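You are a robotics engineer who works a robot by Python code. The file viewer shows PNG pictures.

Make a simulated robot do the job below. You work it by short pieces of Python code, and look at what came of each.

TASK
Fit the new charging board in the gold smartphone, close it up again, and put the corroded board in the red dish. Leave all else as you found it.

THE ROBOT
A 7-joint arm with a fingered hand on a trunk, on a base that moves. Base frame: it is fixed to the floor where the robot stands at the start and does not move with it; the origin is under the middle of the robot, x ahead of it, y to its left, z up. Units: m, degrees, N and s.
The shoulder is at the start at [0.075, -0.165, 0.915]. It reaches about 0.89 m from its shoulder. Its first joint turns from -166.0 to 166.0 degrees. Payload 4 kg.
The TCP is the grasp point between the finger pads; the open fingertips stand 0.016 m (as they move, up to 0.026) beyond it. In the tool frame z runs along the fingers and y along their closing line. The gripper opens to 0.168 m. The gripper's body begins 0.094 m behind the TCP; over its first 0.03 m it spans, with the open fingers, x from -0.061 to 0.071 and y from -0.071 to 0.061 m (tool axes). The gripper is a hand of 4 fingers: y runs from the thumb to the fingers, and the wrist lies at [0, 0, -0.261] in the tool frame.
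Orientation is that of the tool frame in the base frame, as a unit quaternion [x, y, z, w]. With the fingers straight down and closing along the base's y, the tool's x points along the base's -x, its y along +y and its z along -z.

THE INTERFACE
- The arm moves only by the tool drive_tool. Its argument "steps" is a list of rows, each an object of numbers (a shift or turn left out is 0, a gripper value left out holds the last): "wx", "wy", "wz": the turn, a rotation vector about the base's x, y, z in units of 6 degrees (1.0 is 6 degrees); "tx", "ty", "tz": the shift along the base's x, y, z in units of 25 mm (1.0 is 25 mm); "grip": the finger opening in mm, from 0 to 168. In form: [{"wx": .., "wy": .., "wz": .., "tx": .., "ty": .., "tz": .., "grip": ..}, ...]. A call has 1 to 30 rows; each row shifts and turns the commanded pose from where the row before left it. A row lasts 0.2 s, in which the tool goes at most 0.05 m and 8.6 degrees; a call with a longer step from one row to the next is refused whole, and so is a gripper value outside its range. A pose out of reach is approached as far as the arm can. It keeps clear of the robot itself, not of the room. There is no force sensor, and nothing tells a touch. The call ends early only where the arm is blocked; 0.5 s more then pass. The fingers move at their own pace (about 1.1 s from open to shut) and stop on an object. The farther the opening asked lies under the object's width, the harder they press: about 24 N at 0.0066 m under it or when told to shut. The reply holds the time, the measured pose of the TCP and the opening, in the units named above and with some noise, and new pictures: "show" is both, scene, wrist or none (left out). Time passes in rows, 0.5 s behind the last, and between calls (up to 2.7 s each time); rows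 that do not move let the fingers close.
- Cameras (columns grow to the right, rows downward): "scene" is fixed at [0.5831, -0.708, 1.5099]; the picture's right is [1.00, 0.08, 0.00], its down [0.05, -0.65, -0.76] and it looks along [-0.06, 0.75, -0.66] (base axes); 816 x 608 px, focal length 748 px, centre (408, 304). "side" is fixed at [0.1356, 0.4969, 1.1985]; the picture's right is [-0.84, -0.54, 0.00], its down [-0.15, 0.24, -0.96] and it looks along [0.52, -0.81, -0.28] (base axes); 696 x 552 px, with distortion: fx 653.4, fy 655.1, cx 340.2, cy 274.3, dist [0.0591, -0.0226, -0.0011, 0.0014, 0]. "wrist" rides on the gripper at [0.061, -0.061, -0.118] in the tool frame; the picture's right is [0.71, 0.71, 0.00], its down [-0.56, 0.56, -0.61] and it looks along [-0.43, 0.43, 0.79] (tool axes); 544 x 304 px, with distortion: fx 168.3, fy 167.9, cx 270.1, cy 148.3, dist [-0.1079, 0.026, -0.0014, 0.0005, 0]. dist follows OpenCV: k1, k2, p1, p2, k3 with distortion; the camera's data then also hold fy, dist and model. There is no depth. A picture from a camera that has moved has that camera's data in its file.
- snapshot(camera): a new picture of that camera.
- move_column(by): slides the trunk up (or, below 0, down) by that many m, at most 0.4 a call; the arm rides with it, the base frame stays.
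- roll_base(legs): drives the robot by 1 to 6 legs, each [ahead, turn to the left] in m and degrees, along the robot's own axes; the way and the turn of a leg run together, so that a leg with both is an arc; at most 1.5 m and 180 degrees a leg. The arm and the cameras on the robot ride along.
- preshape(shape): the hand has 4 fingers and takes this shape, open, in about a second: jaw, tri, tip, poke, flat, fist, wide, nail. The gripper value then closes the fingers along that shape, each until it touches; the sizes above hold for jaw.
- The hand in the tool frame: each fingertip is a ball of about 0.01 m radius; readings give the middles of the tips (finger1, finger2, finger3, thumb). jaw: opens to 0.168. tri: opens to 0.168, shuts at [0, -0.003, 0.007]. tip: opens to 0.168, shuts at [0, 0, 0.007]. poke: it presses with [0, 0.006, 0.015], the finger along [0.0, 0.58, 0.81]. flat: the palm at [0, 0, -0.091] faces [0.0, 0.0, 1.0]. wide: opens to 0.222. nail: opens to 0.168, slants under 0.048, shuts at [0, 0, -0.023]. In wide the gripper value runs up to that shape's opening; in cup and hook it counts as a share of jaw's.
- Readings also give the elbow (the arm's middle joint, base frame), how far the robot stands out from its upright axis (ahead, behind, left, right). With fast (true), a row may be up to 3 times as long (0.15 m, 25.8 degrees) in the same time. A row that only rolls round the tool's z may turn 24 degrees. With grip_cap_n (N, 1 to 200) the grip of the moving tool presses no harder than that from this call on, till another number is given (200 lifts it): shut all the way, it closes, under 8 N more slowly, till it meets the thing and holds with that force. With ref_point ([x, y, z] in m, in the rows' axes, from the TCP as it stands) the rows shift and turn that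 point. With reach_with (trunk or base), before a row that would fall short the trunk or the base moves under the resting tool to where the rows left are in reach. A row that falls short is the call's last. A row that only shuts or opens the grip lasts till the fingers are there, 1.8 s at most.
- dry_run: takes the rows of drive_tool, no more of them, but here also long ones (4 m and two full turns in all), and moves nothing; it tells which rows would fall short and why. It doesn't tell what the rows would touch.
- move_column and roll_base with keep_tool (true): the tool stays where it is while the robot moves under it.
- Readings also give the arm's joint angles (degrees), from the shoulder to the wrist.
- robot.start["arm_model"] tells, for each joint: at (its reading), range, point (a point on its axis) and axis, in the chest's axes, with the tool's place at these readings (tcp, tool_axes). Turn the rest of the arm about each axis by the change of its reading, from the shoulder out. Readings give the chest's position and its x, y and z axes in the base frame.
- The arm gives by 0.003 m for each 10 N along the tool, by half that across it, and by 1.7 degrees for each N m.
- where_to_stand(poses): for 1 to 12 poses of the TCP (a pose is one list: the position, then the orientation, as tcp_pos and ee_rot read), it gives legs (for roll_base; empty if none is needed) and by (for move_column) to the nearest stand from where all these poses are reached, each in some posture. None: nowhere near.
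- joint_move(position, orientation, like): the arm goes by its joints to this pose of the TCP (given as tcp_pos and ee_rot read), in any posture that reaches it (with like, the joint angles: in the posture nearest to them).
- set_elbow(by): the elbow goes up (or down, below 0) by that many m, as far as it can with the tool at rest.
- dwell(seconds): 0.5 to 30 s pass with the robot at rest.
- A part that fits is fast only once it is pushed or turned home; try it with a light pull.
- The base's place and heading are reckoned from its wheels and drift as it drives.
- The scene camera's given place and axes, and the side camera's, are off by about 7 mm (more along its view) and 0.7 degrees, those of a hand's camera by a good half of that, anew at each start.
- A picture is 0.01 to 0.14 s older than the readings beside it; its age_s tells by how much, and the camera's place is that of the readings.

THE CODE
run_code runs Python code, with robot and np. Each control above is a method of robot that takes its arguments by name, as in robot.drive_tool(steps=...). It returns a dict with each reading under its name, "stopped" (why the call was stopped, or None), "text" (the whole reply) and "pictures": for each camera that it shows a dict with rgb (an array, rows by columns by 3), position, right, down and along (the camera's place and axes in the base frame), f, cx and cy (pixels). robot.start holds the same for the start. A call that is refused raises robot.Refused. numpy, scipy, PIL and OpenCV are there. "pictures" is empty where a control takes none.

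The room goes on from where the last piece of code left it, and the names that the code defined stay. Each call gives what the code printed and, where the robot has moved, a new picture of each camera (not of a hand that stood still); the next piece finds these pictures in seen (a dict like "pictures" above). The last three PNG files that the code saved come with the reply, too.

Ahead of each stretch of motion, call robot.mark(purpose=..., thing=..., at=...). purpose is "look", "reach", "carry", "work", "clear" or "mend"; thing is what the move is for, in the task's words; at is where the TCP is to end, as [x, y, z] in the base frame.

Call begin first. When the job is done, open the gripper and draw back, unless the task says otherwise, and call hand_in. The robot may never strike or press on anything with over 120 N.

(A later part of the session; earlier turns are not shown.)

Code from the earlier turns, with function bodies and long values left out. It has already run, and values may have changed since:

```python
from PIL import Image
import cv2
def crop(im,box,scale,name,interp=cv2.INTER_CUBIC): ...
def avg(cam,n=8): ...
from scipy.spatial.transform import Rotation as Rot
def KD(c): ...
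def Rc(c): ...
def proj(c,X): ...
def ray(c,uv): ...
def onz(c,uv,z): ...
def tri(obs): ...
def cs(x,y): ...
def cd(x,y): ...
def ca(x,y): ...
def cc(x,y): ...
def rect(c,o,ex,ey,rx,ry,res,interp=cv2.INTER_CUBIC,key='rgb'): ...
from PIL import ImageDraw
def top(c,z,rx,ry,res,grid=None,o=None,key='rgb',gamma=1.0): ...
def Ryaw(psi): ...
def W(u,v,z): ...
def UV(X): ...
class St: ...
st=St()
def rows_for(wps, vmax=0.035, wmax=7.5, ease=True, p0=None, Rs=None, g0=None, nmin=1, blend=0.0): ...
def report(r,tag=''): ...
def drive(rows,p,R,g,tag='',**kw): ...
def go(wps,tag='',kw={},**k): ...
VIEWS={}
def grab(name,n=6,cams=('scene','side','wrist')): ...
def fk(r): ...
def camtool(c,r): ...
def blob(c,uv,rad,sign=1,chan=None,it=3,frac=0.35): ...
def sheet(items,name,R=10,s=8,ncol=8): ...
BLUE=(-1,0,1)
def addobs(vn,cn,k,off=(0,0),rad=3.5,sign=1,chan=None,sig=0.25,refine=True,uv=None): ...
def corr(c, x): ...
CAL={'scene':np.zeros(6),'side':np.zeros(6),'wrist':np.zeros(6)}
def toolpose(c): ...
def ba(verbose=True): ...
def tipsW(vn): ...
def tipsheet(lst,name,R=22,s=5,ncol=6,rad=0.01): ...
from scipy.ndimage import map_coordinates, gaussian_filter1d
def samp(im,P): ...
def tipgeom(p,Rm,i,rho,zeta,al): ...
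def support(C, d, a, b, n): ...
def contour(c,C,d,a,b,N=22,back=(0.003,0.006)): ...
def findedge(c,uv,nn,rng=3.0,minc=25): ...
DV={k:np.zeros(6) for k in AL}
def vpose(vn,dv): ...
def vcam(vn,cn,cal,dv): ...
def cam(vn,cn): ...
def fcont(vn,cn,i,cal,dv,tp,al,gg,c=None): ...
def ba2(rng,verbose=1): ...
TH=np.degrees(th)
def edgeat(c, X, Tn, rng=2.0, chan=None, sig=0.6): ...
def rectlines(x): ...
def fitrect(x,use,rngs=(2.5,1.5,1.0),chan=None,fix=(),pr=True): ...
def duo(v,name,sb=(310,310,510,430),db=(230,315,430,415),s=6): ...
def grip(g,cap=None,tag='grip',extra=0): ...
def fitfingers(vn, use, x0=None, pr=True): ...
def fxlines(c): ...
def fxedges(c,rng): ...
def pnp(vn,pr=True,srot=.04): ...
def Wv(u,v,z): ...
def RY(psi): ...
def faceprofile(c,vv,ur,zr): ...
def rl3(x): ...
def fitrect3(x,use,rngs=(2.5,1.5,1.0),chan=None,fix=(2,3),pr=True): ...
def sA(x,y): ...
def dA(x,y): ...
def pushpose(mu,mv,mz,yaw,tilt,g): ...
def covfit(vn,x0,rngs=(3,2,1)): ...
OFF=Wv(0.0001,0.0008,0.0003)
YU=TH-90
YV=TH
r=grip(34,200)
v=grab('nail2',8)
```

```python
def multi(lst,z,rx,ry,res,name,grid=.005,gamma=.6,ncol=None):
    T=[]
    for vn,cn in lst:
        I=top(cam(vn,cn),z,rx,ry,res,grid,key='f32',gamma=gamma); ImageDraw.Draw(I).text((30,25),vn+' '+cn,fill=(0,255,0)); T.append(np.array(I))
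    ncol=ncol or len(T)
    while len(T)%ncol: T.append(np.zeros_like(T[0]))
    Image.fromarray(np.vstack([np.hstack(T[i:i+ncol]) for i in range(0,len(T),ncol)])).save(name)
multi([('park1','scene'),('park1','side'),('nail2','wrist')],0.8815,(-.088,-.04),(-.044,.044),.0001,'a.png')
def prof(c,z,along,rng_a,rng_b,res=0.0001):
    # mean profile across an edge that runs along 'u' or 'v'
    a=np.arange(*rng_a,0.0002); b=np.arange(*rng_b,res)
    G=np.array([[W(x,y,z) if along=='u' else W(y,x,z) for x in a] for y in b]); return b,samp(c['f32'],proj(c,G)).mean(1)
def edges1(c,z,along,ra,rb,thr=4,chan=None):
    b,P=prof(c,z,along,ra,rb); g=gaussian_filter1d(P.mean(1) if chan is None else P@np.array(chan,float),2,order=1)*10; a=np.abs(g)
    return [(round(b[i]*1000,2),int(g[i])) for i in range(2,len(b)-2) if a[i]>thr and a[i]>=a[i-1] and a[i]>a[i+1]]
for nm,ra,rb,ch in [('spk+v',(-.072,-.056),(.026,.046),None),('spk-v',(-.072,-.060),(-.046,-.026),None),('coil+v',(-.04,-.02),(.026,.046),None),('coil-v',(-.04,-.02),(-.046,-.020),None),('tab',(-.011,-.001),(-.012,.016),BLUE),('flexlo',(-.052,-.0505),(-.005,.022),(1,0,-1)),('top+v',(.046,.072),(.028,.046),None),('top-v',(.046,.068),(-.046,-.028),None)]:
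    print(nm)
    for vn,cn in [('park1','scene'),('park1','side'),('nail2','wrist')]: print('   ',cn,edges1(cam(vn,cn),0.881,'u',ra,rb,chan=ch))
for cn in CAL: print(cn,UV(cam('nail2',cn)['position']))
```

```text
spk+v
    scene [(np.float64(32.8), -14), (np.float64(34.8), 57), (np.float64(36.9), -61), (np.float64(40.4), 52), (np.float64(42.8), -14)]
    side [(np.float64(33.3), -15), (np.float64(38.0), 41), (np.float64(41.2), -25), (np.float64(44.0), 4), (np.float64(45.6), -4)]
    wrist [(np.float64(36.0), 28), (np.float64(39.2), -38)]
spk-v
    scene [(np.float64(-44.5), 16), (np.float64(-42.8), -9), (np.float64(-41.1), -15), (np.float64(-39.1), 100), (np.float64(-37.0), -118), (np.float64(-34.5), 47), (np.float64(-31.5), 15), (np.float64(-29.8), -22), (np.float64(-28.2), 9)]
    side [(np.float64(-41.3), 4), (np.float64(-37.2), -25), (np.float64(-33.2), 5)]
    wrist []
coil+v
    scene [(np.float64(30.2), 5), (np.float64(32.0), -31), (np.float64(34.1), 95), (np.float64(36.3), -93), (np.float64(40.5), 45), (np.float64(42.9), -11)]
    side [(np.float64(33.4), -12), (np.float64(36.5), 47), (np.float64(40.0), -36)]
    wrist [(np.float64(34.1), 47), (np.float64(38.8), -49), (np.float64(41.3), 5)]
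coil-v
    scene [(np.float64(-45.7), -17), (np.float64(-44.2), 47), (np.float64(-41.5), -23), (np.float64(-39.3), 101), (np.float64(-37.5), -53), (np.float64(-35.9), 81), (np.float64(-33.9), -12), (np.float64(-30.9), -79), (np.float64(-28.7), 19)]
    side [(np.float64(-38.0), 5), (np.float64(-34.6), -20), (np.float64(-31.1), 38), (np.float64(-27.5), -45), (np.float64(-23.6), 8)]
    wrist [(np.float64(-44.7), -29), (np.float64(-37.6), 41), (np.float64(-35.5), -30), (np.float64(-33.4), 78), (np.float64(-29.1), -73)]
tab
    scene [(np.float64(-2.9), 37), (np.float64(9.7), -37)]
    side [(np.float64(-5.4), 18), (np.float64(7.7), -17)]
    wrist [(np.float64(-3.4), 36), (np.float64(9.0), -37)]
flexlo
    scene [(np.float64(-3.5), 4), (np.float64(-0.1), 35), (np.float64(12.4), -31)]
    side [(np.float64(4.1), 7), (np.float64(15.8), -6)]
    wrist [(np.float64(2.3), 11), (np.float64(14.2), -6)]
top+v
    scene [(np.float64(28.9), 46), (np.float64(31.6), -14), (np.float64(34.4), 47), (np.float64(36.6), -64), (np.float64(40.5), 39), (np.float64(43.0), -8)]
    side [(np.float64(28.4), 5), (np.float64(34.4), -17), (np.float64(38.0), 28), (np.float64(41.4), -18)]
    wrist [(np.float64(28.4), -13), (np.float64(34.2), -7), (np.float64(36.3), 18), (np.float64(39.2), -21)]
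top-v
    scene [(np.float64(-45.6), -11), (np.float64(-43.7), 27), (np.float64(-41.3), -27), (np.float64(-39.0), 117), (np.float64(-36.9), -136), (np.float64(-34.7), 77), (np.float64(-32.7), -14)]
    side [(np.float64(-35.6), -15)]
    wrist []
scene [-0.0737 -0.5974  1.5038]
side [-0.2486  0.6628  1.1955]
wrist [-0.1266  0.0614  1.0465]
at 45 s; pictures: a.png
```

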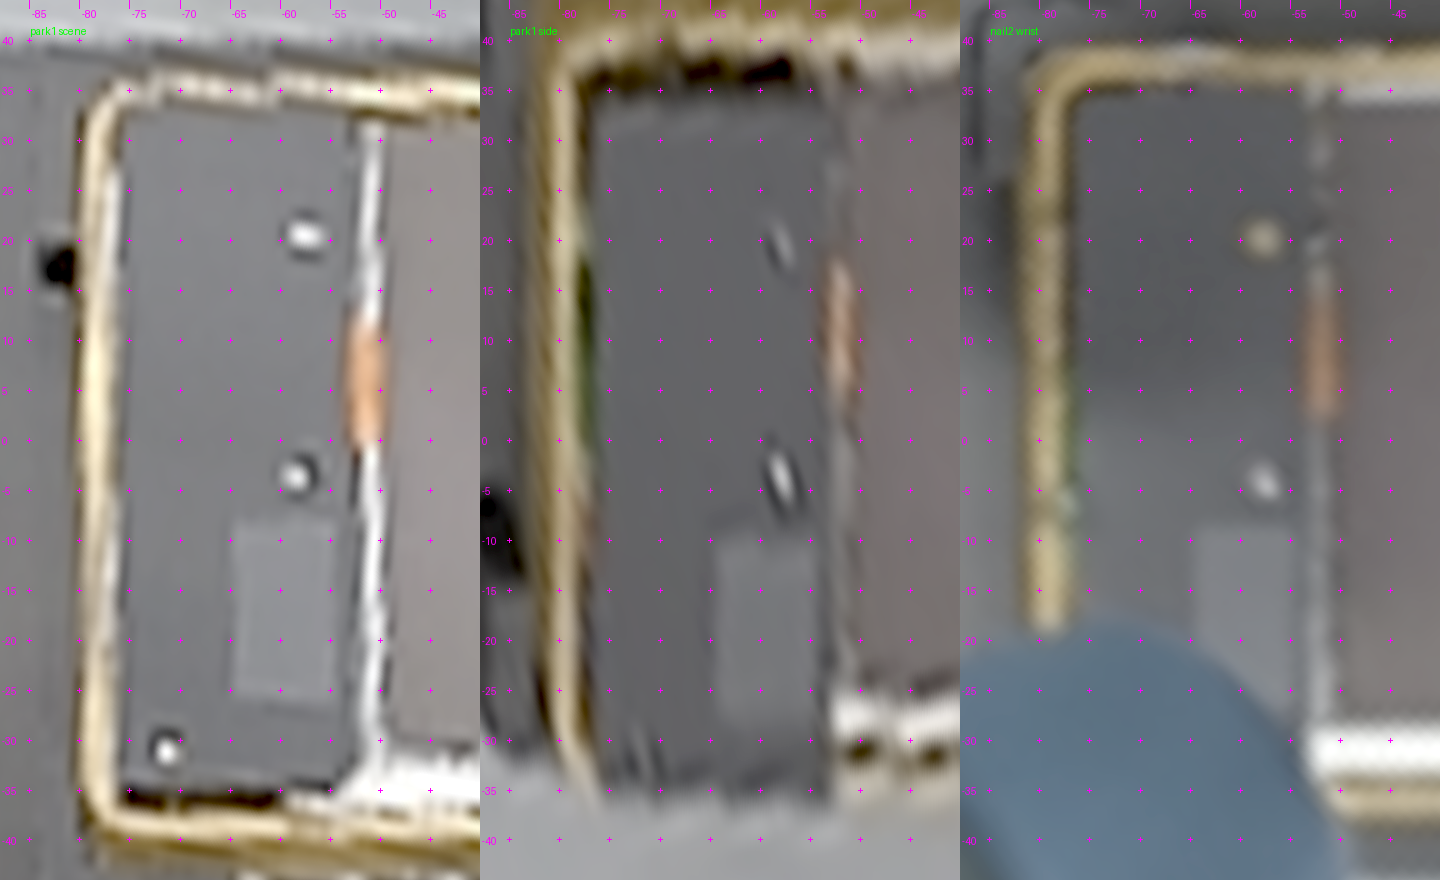

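```python
useN=[('wrist',1),('wrist',3),('scene',1),('scene',3),('side',3)]
fitfingers('nail2',useN,x0=[0.027,-0.0235,np.radians(-68)])
OFF=Wv(0.0003,0.0009,0.0003); ROFF=Rot.from_rotvec(np.radians([0.42,0.3,0.1]))
TAB=(-0.0062,0.0028)
robot.mark(purpose='reach',thing='blue tab of the coil',at=W(*TAB,0.865).tolist())
r=go([(W(*TAB,0.895)+OFF,RY(YU),25),(W(*TAB,0.877)+OFF,)],'to tab',vmax=0.02)
def obs(name,n=6,ff=True):
    v=grab(name,n); pnp(name)
    if ff:
        t=np.array(v['r']['fingertips']); fitfingers(name,useN,x0=[(t[1,1]-t[3,1])/2+0.0012,-0.0225,np.radians(-68)])
    return v
v=obs('tab0')
crop(v['wrist']['rgb'],(200,100,350,210),8,'b.png')
```

```text
nail2 1 rho 29.0 zeta -21.6 tilt -61.7 n 53 rms 0.25 read [ -0.4  25.7 -24.8] C [-35.3  -0.2 946.6]
nail2 3 rho 28.5 zeta -21.2 tilt -61.5 n 48 rms 0.28 read [  0.2 -25.5 -23.8] C [-92.8  -0.2 946.2]
to tab t 47.2 stop None uvz [ -6.9   2.1 877.3] err [-1.04 -1.63  0.  ] rot [-0.1  -0.26  0.05] open 0.0247
   tips [[123.5, -0.3, -12.9], [0.1, 22.0, -23.5], [-124.5, 0.3, -13.3], [-0.3, -22.3, -22.6]]
tab0 n [('+u', 4), ('-u', 17), ('+v', 16), ('-v', 18)] rms 0.15 dv [0.01 0.   0.01] [-1.7 -1.3 -0.7] sd [0.07 0.11 0.17] 
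    TCP [ -7.15   3.16 877.14] -cmd [-1.25 -0.54 -0.16] rot [-0.28 -0.12 -0.02]
tab0 1 rho 24.7 zeta -20.7 tilt -62.5 n 29 rms 0.37 read [  0.1  22.  -23.5] C [ 17.6   3.1 897.7]
tab0 3 rho 24.1 zeta -20.2 tilt -56.9 n 60 rms 0.35 read [ -0.3 -22.3 -22.6] C [-31.2   3.1 897.4]
at 47 s; pictures: scene, wrist, side, b.png
```

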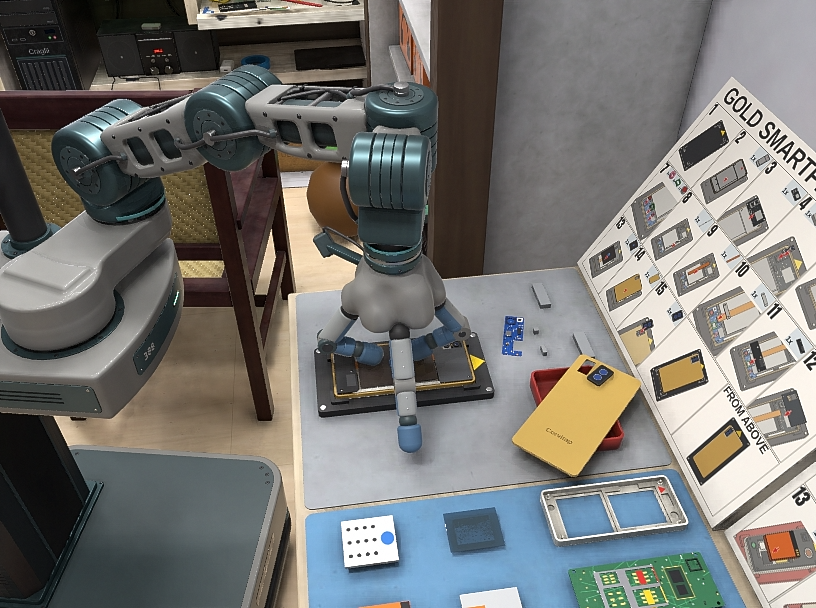

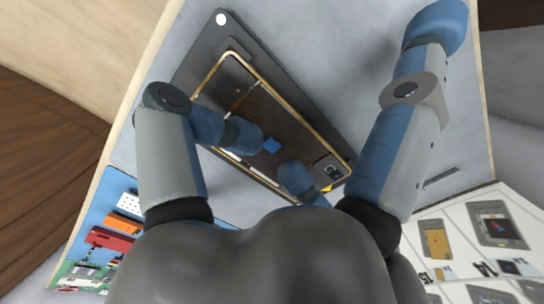

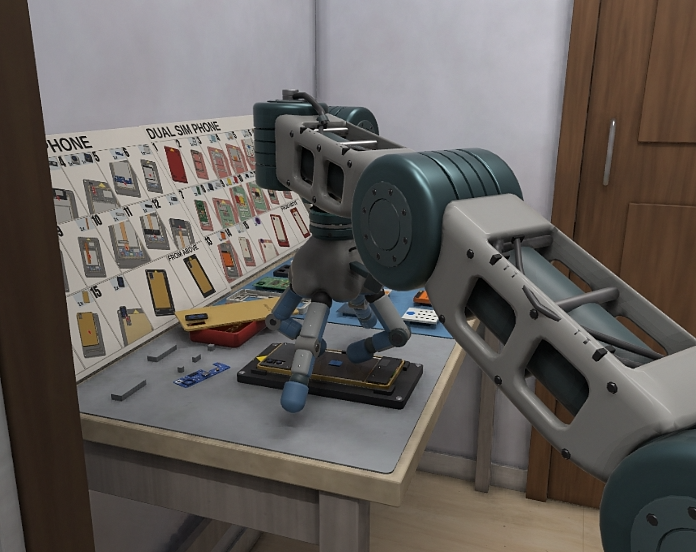

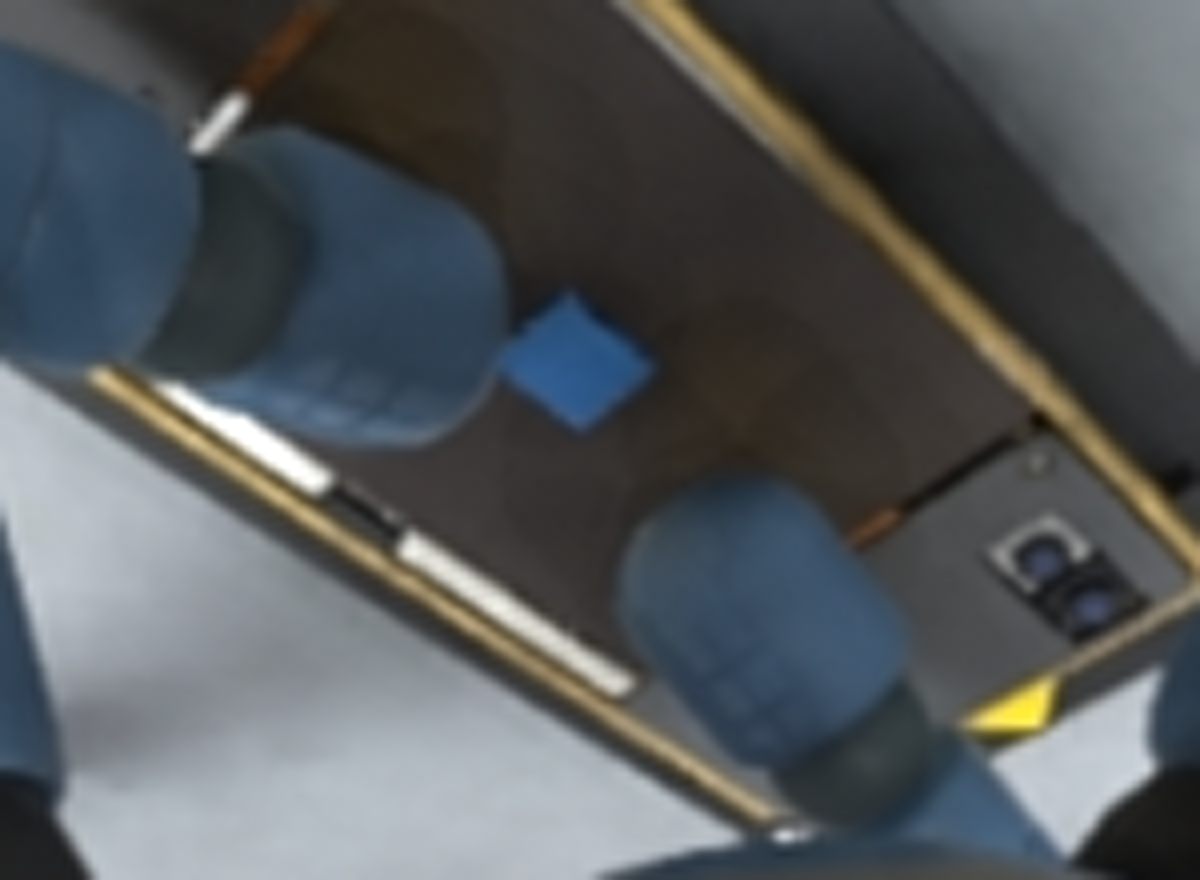

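```python
def shift(ca,cb,box):
    x0,y0,x1,y1=box; a=ca['f32'][y0:y1,x0:x1].mean(2); b=cb['f32'][y0:y1,x0:x1].mean(2)
    a=cv2.GaussianBlur(a,(0,0),0.8); b=cv2.GaussianBlur(b,(0,0),0.8); M=np.eye(2,3,dtype=np.float32)
    try: cc_,M=cv2.findTransformECC(a,b,M,cv2.MOTION_TRANSLATION,(3,100,1e-6),None,1)
    except Exception as e: return None
    return np.round(M[:,2],2)
base=st.p+Wv(0.0009,-0.0003,0)
for i,z in enumerate([0.8735,0.8715,0.8695,0.8675,0.8655]):
    p=base.copy(); p[2]=z+OFF[2]
    r=go([(p,)],'z%.1f'%(z*1e3),vmax=0.004,ease=False)
    nm='tab%d'%(i+1); v=obs(nm,4)
    print('  link shifts',shift(VIEWS['tab0']['wrist'],v['wrist'],(195,116,232,142)),shift(VIEWS['tab0']['wrist'],v['wrist'],(150,82,192,116)))
    d=UV(vpose(nm,DV[nm])[0])[2]-st.p[2]
    if d>0.0007: break
crop(v['wrist']['rgb'],(200,100,350,210),8,'b.png')
```

```text
z873.5 t 47.8 stop None uvz [ -5.4   4.4 872.8] err [-0.39  0.98 -1.  ] rot [-0.12 -0.1   0.05] open 0.0247
   tips [[123.5, -0.3, -12.9], [0.1, 22.0, -23.5], [-124.5, 0.3, -13.3], [-0.3, -22.3, -22.6]]
tab1 n [('+u', 3), ('-u', 17), ('+v', 13), ('-v', 17)] rms 0.14 dv [ 0. -0. -0.] [-1.5 -1.2 -0.6] sd [0.07 0.12 0.18] 
    TCP [ -5.68   3.39 873.57] -cmd [-0.68 -0.01 -0.23] rot [-0.14 -0.01  0.04]
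tab1 1 rho 24.5 zeta -20.8 tilt -59.2 n 36 rms 0.29 read [  0.1  22.  -23.5] C [ 18.9   3.3 894.3]
tab1 3 rho 23.9 zeta -20.2 tilt -61.3 n 57 rms 0.34 read [ -0.3 -22.3 -22.6] C [-29.5   3.2 893.9]
  link shifts [-0.78 -0.68] [-0.92 -0.52]
z871.5 t 48.2 stop None uvz [ -5.5   3.2 871.3] err [-0.46 -0.23 -0.5 ] rot [-0.1  -0.26  0.05] open 0.0247
   tips [[123.5, -0.3, -12.9], [0.1, 22.0, -23.5], [-124.5, 0.3, -13.3], [-0.3, -22.3, -22.6]]
tab2 n [('+u', 3), ('-u', 18), ('+v', 11), ('-v', 17)] rms 0.14 dv [ 0. -0. -0.] [-0.8 -1.1  0.3] sd [0.07 0.13 0.19] 
    TCP [ -5.8    3.22 871.53] -cmd [-0.8  -0.18 -0.27] rot [-0.16 -0.11  0.04]
tab2 1 rho 24.4 zeta -21.4 tilt -71.2 n 35 rms 0.25 read [  0.1  22.  -23.5] C [ 18.6   3.2 892.8]
tab2 3 rho 23.8 zeta -20.2 tilt -64.8 n 56 rms 0.33 read [ -0.3 -22.3 -22.6] C [-29.6   3.1 891.8]
  link shifts [-0.97 -0.43] [-1.01 -0.59]
z869.5 t 48.7 stop None uvz [ -5.8   2.7 869.8] err [-0.77 -0.68  0.  ] rot [-0.1  -0.26  0.05] open 0.0247
   tips [[123.5, -0.3, -12.9], [0.1, 22.0, -23.5], [-124.5, 0.3, -13.3], [-0.3, -22.3, -22.6]]
tab3 n [('+u', 3), ('-u', 17), ('+v', 10), ('-v', 16)] rms 0.15 dv [0.   0.   0.01] [-0.2 -0.7 -1.2] sd [0.07 0.13 0.18] 
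    TCP [ -5.92   3.24 869.68] -cmd [-0.92 -0.16 -0.12] rot [-0.13 -0.14 -0.13]
tab3 1 rho 24.6 zeta -21.0 tilt -47.9 n 34 rms 0.26 read [  0.1  22.  -23.5] C [ 18.7   3.1 890.6]
tab3 3 rho 24.0 zeta -20.1 tilt -59.2 n 57 rms 0.34 read [ -0.3 -22.3 -22.6] C [-29.9   3.1 889.8]
  link shifts [-0.59 -0.68] [-0.6  -0.42]
z867.5 t 49.2 stop None uvz [ -5.1   3.9 868.5] err [-0.09  0.5   0.7 ] rot [-0.1  -0.26  0.05] open 0.0247
   tips [[123.5, -0.3, -12.9], [0.1, 22.0, -23.5], [-124.5, 0.3, -13.3], [-0.3, -22.3, -22.6]]
tab4 n [('+u', 2), ('-u', 17), ('+v', 13), ('-v', 16)] rms 0.18 dv [0.   0.01 0.01] [-1.4 -1.2 -0.4] sd [0.07 0.12 0.18] 
    TCP [ -6.     3.21 867.72] -cmd [-1.   -0.19 -0.08] rot [-0.18 -0.06 -0.12]
tab4 1 rho 24.5 zeta -20.9 tilt -56.8 n 36 rms 0.28 read [  0.1  22.  -23.5] C [ 18.5   3.1 888.6]
tab4 3 rho 23.9 zeta -20.4 tilt -63.2 n 51 rms 0.31 read [ -0.3 -22.3 -22.6] C [-29.9   3.1 888.2]
  link shifts [-0.53 -0.55] [-0.3  -0.27]
z865.5 t 50.0 stop None uvz [ -5.4   2.2 866.9] err [-0.37 -1.18  1.1 ] rot [-0.1  -0.26  0.05] open 0.0247
   tips [[123.5, -0.3, -12.9], [0.1, 22.0, -23.5], [-124.5, 0.3, -13.3], [-0.3, -22.3, -22.6]]
tab5 n [('+u', 1), ('-u', 17), ('+v', 10), ('-v', 16)] rms 0.18 dv [0.   0.   0.01] [-1.1 -1.  -0.4] sd [0.07 0.14 0.21] 
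    TCP [ -6.2    2.77 867.04] -cmd [-1.2  -0.63  1.24] rot [-0.25 -0.07 -0.1 ]
tab5 1 rho 24.2 zeta -21.2 tilt -55.8 n 32 rms 0.22 read [  0.1  22.  -23.5] C [ 18.1   2.7 888.2]
tab5 3 rho 23.5 zeta -20.9 tilt -63.5 n 50 rms 0.33 read [ -0.3 -22.3 -22.6] C [-29.6   2.7 888. ]
  link shifts [-1.01 -0.76] [-0.04 -0.16]
at 50 s; pictures: scene, wrist, side, b.png
```

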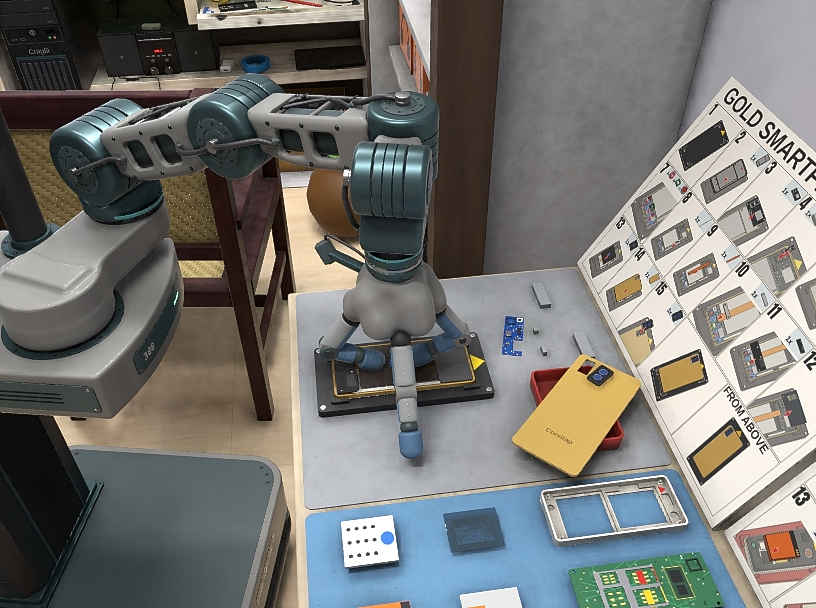

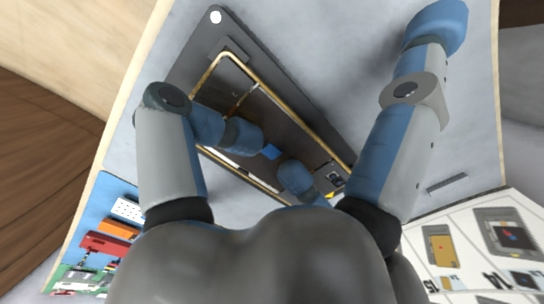

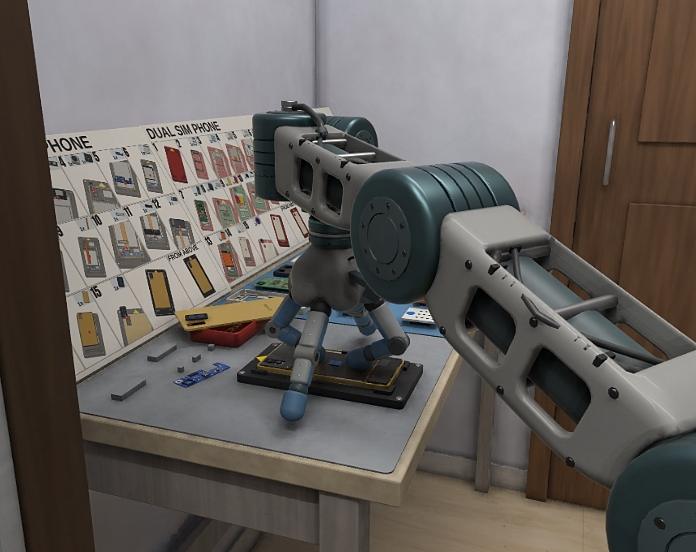

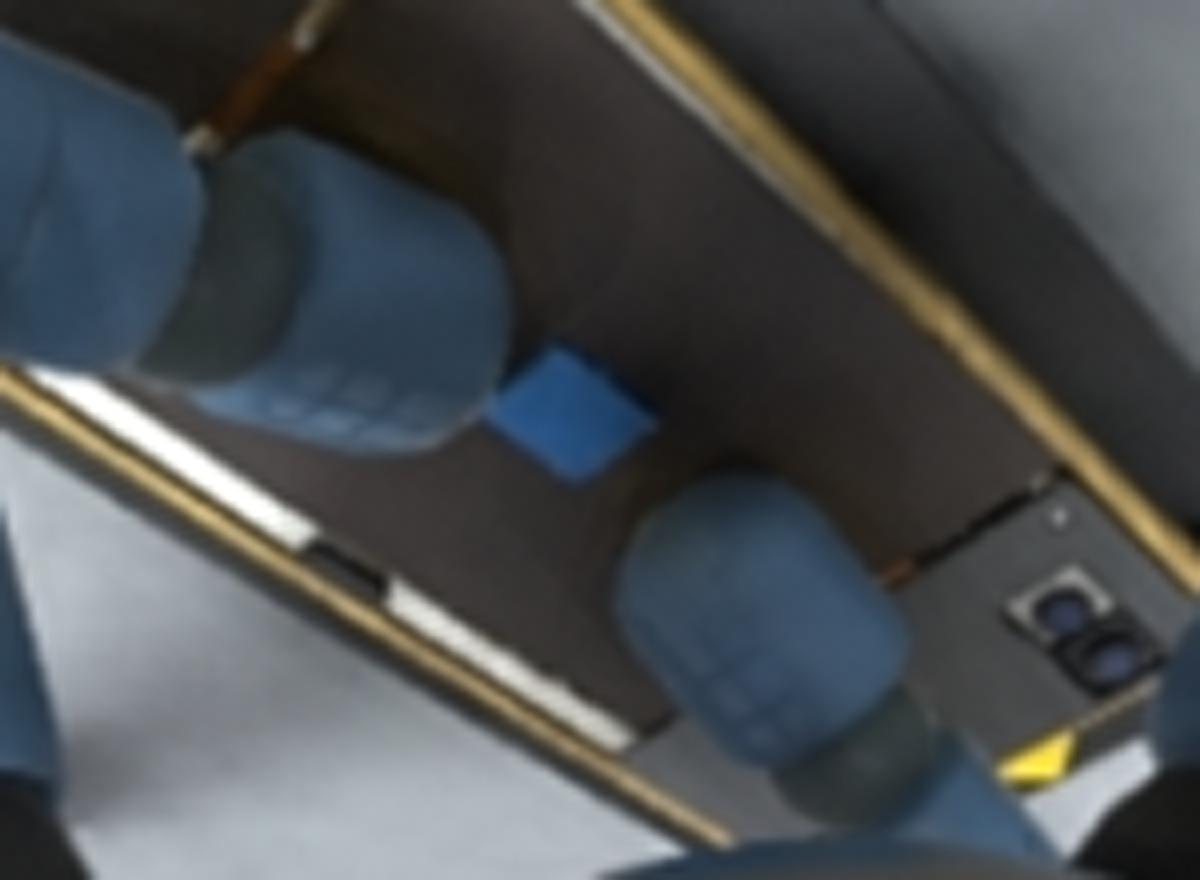

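```python
r=go([(st.p+[0,0,0.0006],)],'ease',ease=False)
r=grip(0,5,extra=1)
v=obs('tab6',6)
crop(v['wrist']['rgb'],(200,100,350,210),8,'b.png')
```

```text
ease t 50.4 stop None uvz [ -5.5   2.4 866.7] err [-0.54 -1.04  0.3 ] rot [-0.1  -0.26  0.05] open 0.0257
   tips [[123.5, -0.3, -12.9], [0.1, 22.0, -23.5], [-124.5, 0.3, -13.3], [-0.7, -22.0, -24.0]]
grip t 51.3 stop None uvz [ -5.8   2.4 867.1] err [-0.83 -0.97  0.7 ] rot [-0.17 -0.35  0.05] open 0.0049
   tips [[123.5, -0.3, -12.9], [-0.1, 13.1, -22.8], [-124.5, 0.3, -13.3], [0.3, -10.5, -22.1]]
tab6 n [('-u', 24), ('+v', 12), ('-v', 14)] rms 0.17 dv [0.   0.   0.01] [-1. -1. -1.] sd [0.07 0.15 0.23] 
    TCP [ -6.47   2.74 866.86] -cmd [-1.47 -0.66  0.46] rot [-0.24 -0.14 -0.12]
tab6 1 rho 15.4 zeta -21.0 tilt -68.4 n 17 rms 0.25 read [ -0.1  13.1 -22.8] C [  9.    2.7 887.8]
tab6 3 rho 12.9 zeta -20.4 tilt -65.3 n 45 rms 0.38 read [  0.3 -10.5 -22.1] C [-19.3   2.7 887.2]
at 51 s; pictures: scene, wrist, side, b.png
```

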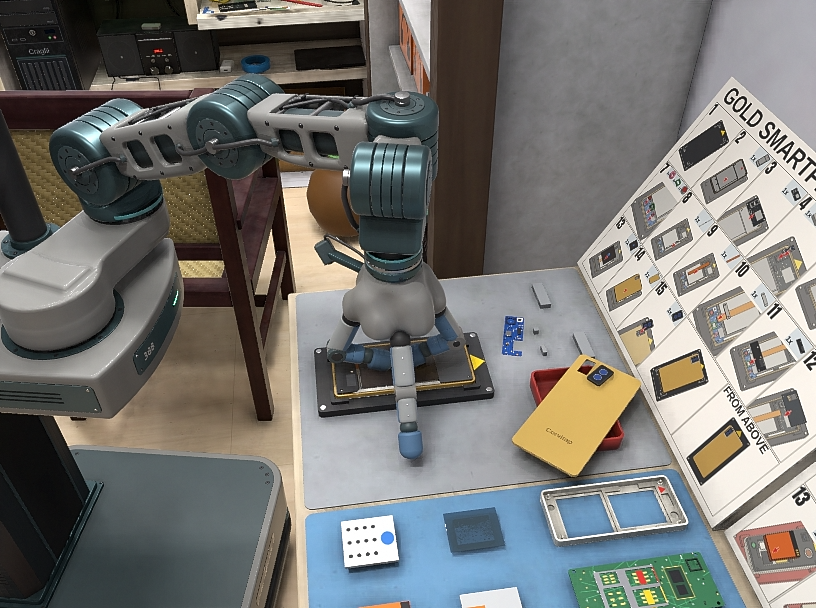

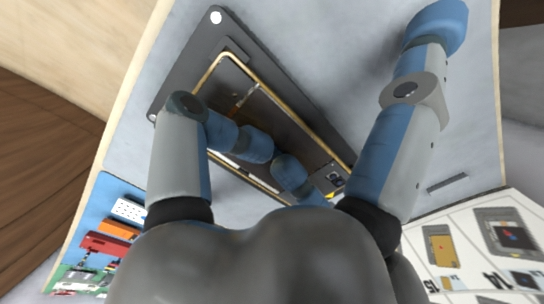

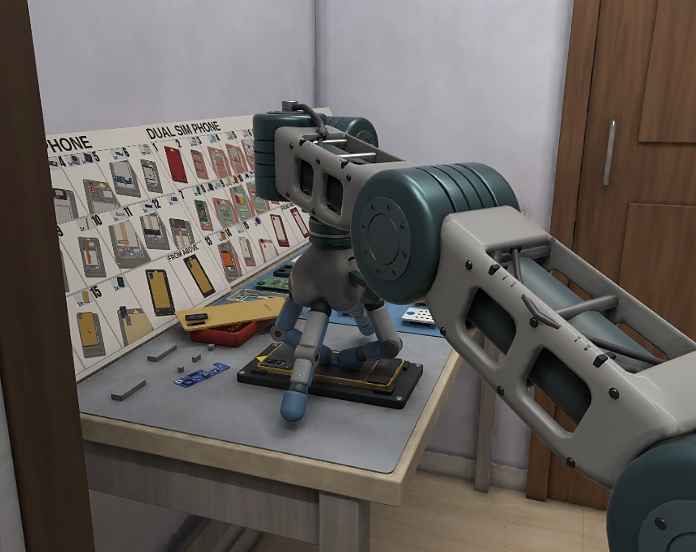

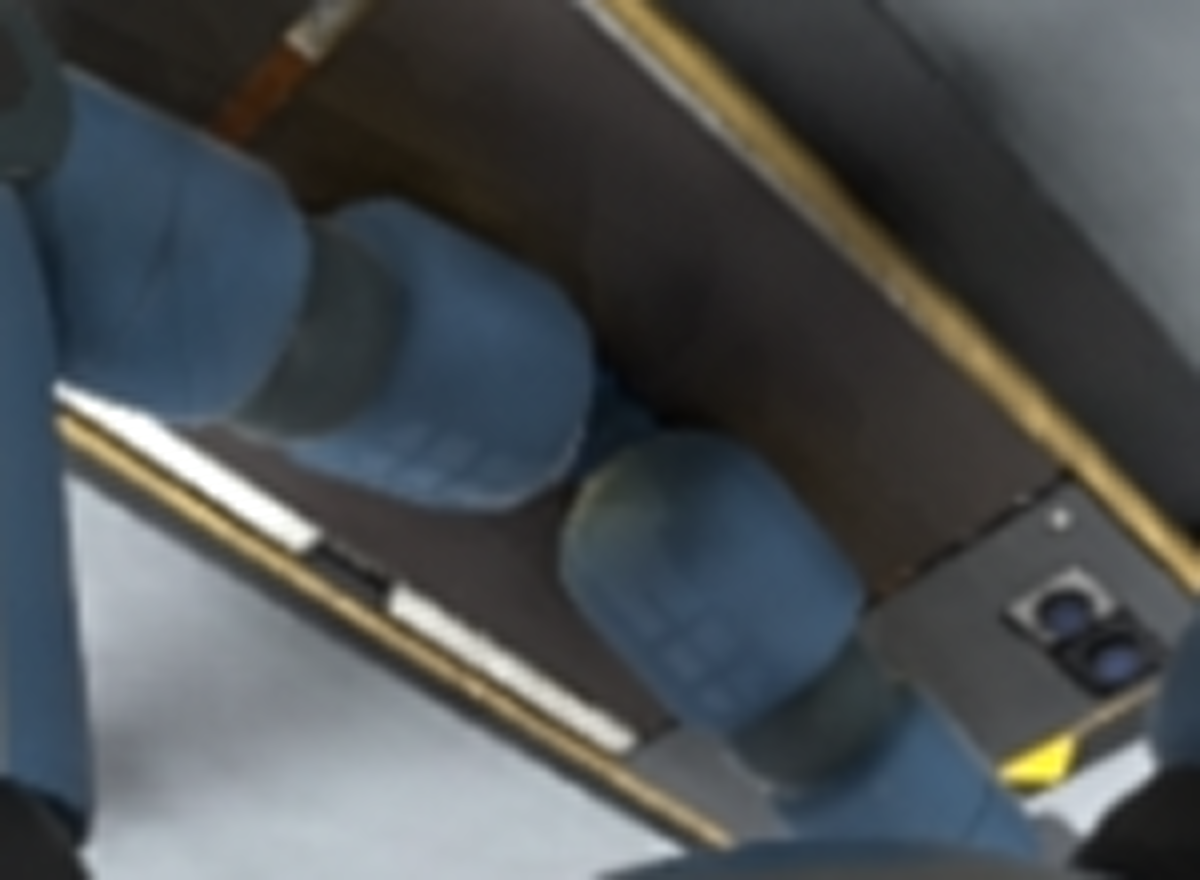

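```python
robot.mark(purpose='carry',thing='coil',at=W(*TAB,0.875).tolist())
r=go([(st.p+[0,0,0.008],)],'lift',vmax=0.008,ease=False)
v=obs('tab7',6)
crop(v['wrist']['rgb'],(200,100,350,210),8,'b.png'); duo(v,'a.png',sb=(320,320,490,420),db=(240,325,410,410),s=6)
```

```text
lift t 52.2 stop None uvz [ -4.7   3.9 874.2] err [ 0.32  0.51 -0.2 ] rot [-0.12 -0.1   0.05] open 0.0059
   tips [[110.9, 0.4, -2.9], [0.1, 13.0, -24.1], [-111.8, 0.2, -3.1], [0.1, -11.4, -24.0]]
tab7 n [('+u', 2), ('-u', 25), ('+v', 13), ('-v', 15)] rms 0.12 dv [0. 0. 0.] [-1.  -1.4 -0.9] sd [0.07 0.12 0.2 ] 
    TCP [ -5.82   3.3  874.3 ] -cmd [-0.82 -0.1  -0.1 ] rot [-0.25 -0.17  0.04]
tab7 1 rho 15.0 zeta -21.1 tilt -74.1 n 17 rms 0.22 read [  0.1  13.  -24.1] C [  9.2   3.3 895.4]
tab7 3 rho 12.6 zeta -20.4 tilt -65.4 n 43 rms 0.33 read [  0.1 -11.4 -24. ] C [-18.4   3.2 894.7]
at 52 s; pictures: scene, wrist, side, b.png, a.png
```

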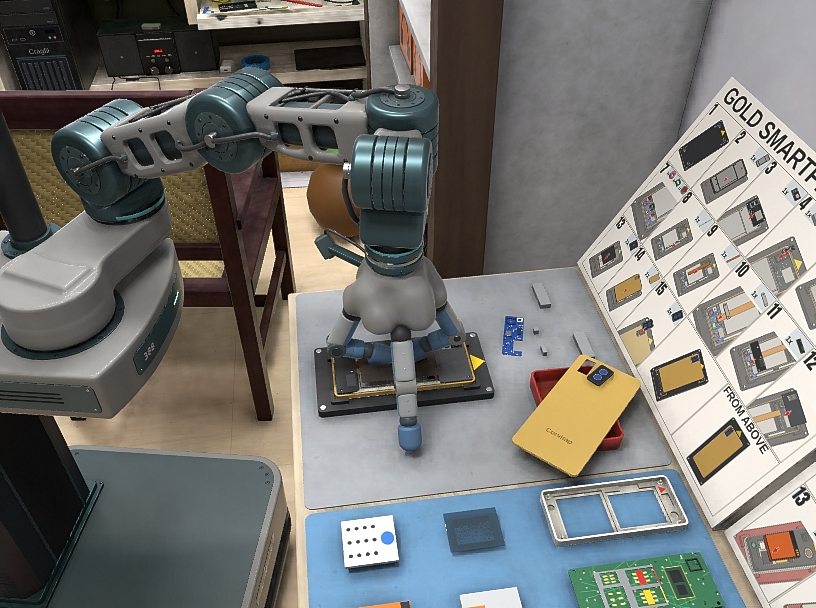

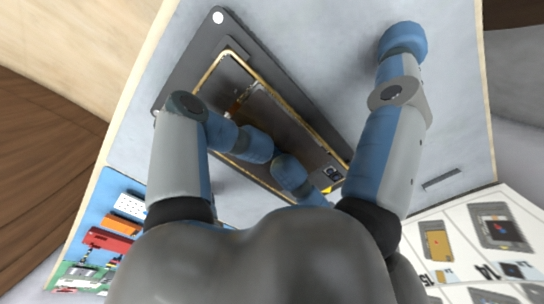

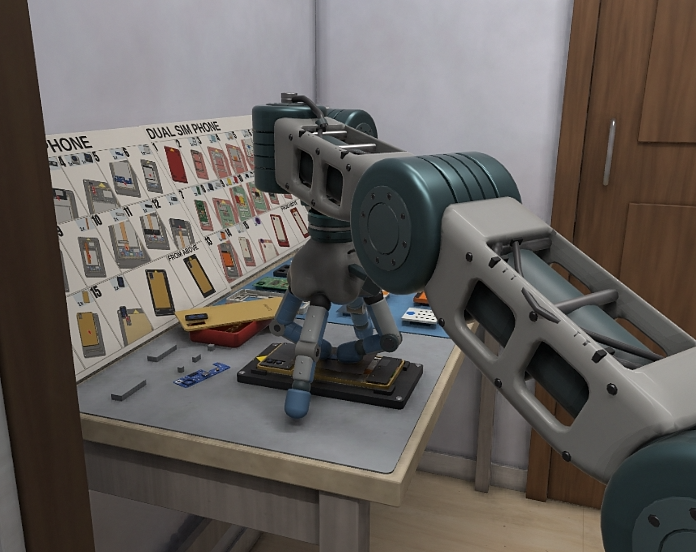

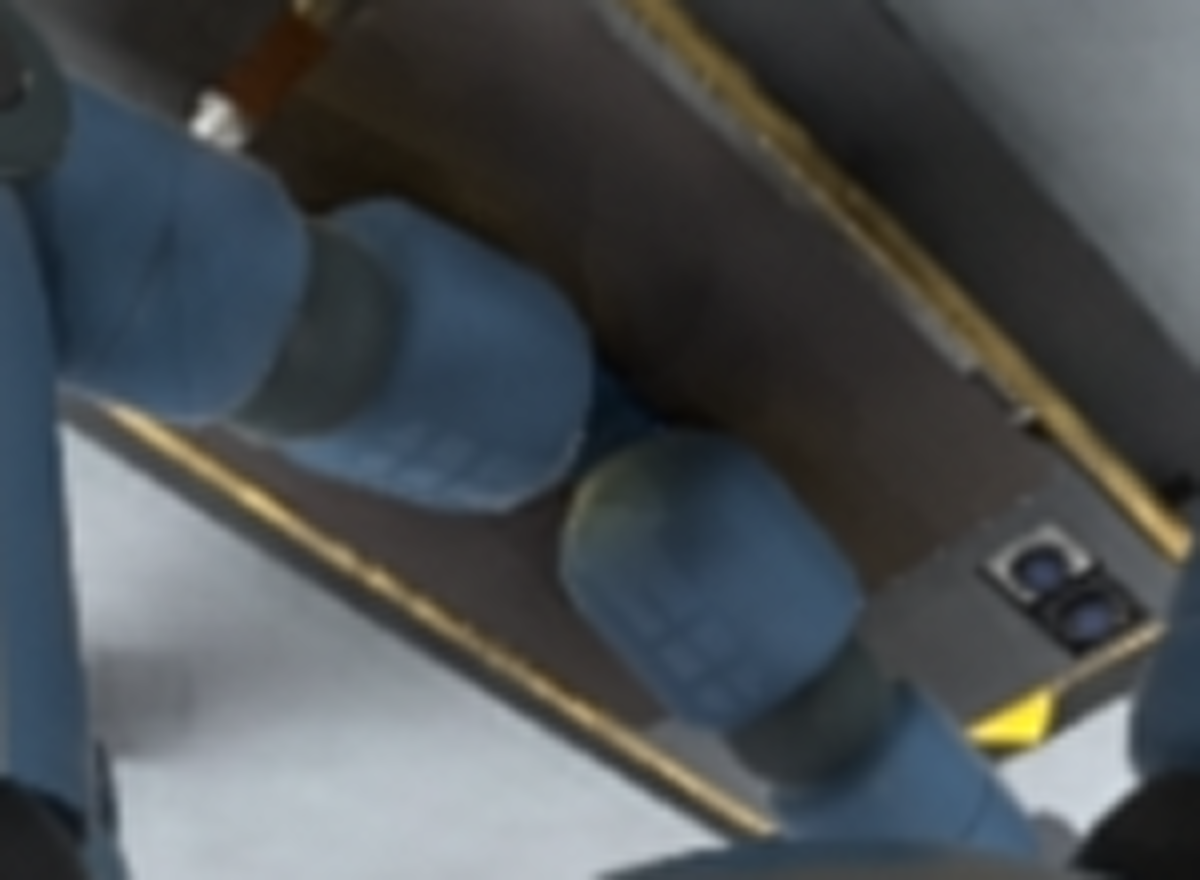

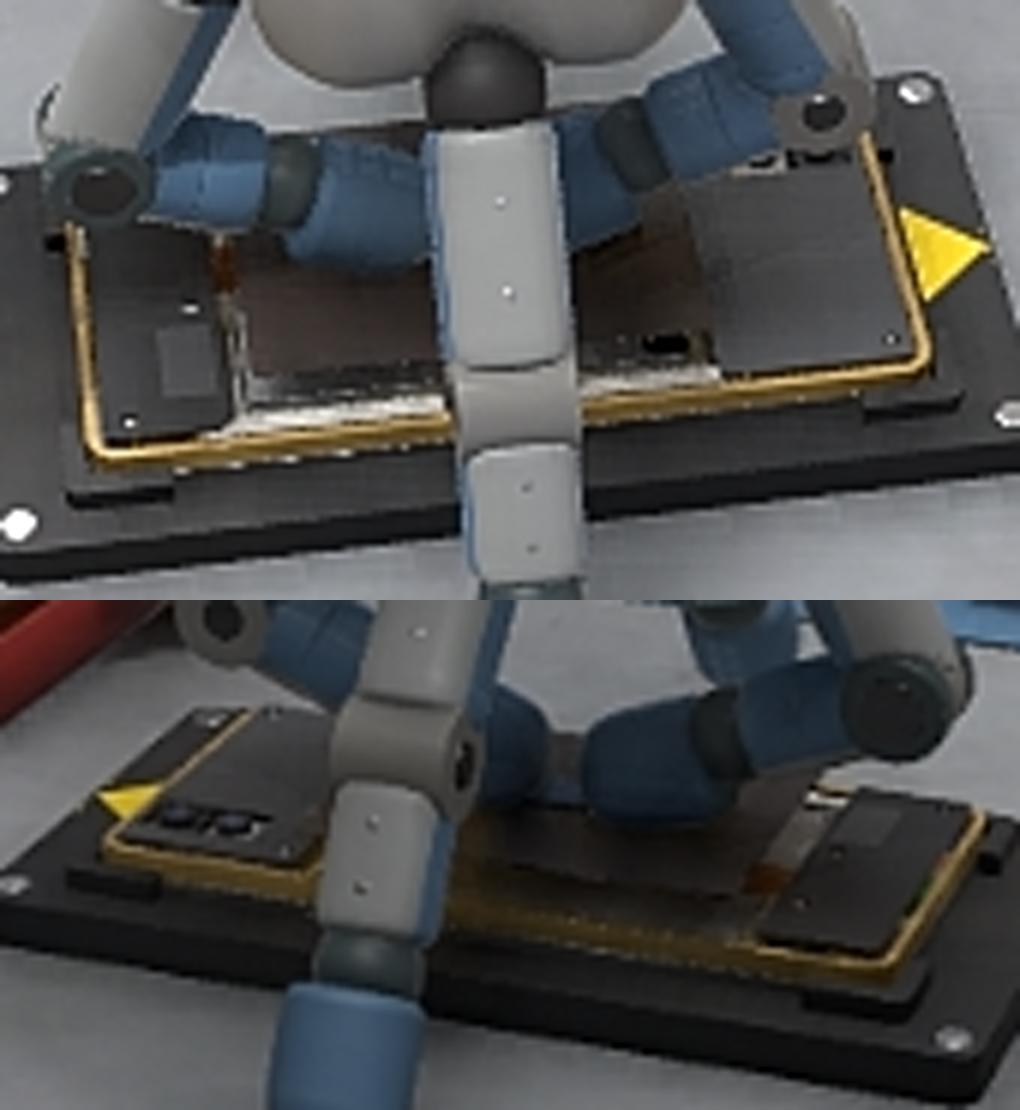

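```python
r=go([(st.p+[0,0,0.026],)],'lift',vmax=0.008)
v=obs('tab8',6,ff=False)
print(r['text'])
```

```text
lift t 53.8 stop None uvz [ -5.4   1.1 899.6] err [-0.41 -2.29 -0.8 ] rot [-0.19 -0.19 -0.04] open 0.0059
   tips [[103.3, 0.1, 2.6], [0.1, 13.0, -24.1], [-106.3, -0.2, 1.0], [0.1, -11.4, -24.0]]
tab8 n [('+u', 10), ('-u', 25), ('+v', 15), ('-v', 4)] rms 0.16 dv [-0.    0.01  0.02] [-2.1  0.2 -0.2] sd [0.08 0.11 0.19] 
    TCP [ -5.83   2.   900.54] -cmd [-0.83 -1.4   0.14] rot [-0.2  -0.11 -0.02]
t: 53.8
tcp_pos: [0.5211, -0.1015, 0.8996]
ee_rot: [0.624, 0.782, 0.001, -0.002]
opening: 0.0059
shape: nail
fingertips: [[0.1033, 0.0001, 0.0026], [0.0001, 0.013, -0.0241], [-0.1063, -0.0002, 0.001], [0.0001, -0.0114, -0.024]]
joint angles: [-68.7, 93.0, 52.3, 37.9, 66.2, 90.2, -103.4]
elbow: [0.3265, 0.0598, 1.1276]
joints allow a turn about the tool's z of: [290.0, -200.0]
trunk travel left (down, up): [-0.479, 0.111]
robot x, y, heading: [0.0033, 0.0022, 0.0]
stands out: [0.605, 0.255, 0.267, 0.267]
chest position: [0.0008, 0.0005, 0.9931]
chest axes: [[1.0, 0.0, -0.0001], [0.0, 1.0, 0.0], [0.0001, 0.0, 1.0]]
at 54 s; pictures: scene, wrist, side
```

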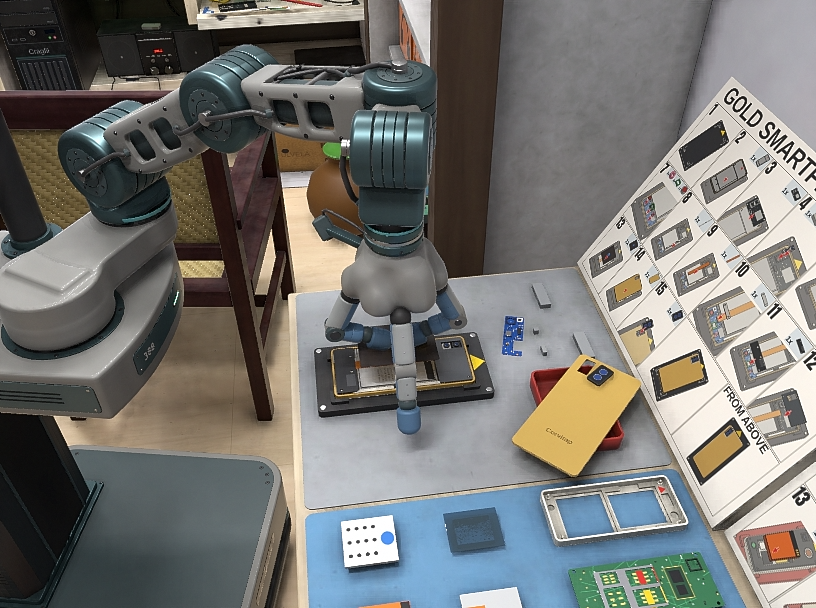

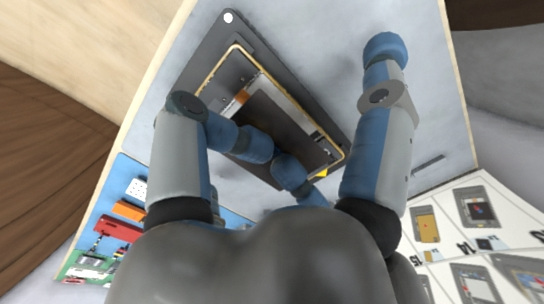

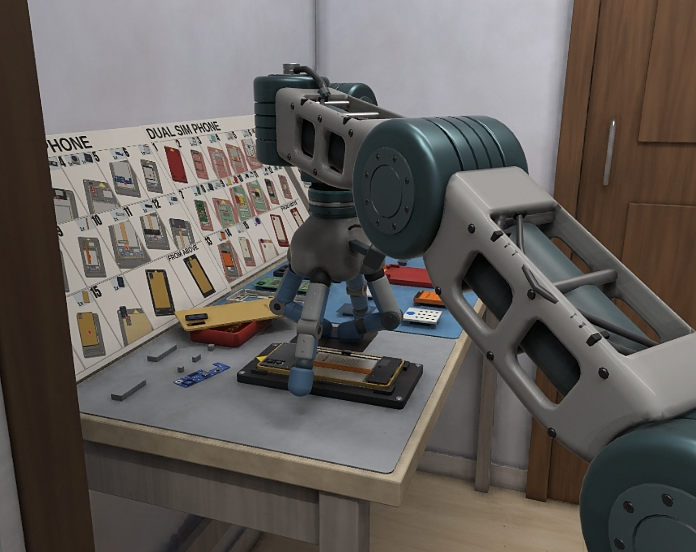

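```python
COILP=(-0.075,-0.118)
robot.mark(purpose='carry',thing='coil, to the mat',at=W(*COILP,0.850).tolist())
r=go([(W(-0.02,-0.02,0.905)+OFF,RY(YU+15)),(W(-0.07,-0.11,0.90)+OFF,RY(YV-5)),(W(*COILP,0.88)+OFF,RY(YV))],'carry',vmax=0.025,wmax=8,kw=dict(grip_cap_n=9))
v=obs('coil1',6,ff=False)
print(r['joint angles'],r['elbow'])
top(cam('coil1','scene'),0.880,(-.09,.09),(-.045,.045),.00012,.01,key='f32').save('a.png')
```

```text
carry t 57.1 stop None uvz [ -75.4 -117.7  880.5] err [-0.69 -0.57  0.2 ] rot [ 0.11  0.11 -0.24] open 0.0057
   tips [[97.7, 0.1, 5.3], [0.1, 13.0, -24.1], [-97.8, 0.2, 4.5], [0.4, -11.4, -22.9]]
coil1 n [('+u', 1), ('-u', 6), ('+v', 2), ('-v', 15)] rms 0.22 dv [-0.  0. -0.] [-0.  -1.  -0.7] sd [0.21 0.56 0.57] 
    TCP [ -74.99 -118.1   880.38] -cmd [-0.29 -1.    0.08] rot [ 0.   -0.   -0.28]
[-66.0, 111.8, 57.2, 33.0, 12.8, 90.5, -161.2] [0.2946, -0.0182, 1.1052]
at 57 s; pictures: scene, wrist, side, a.png
```

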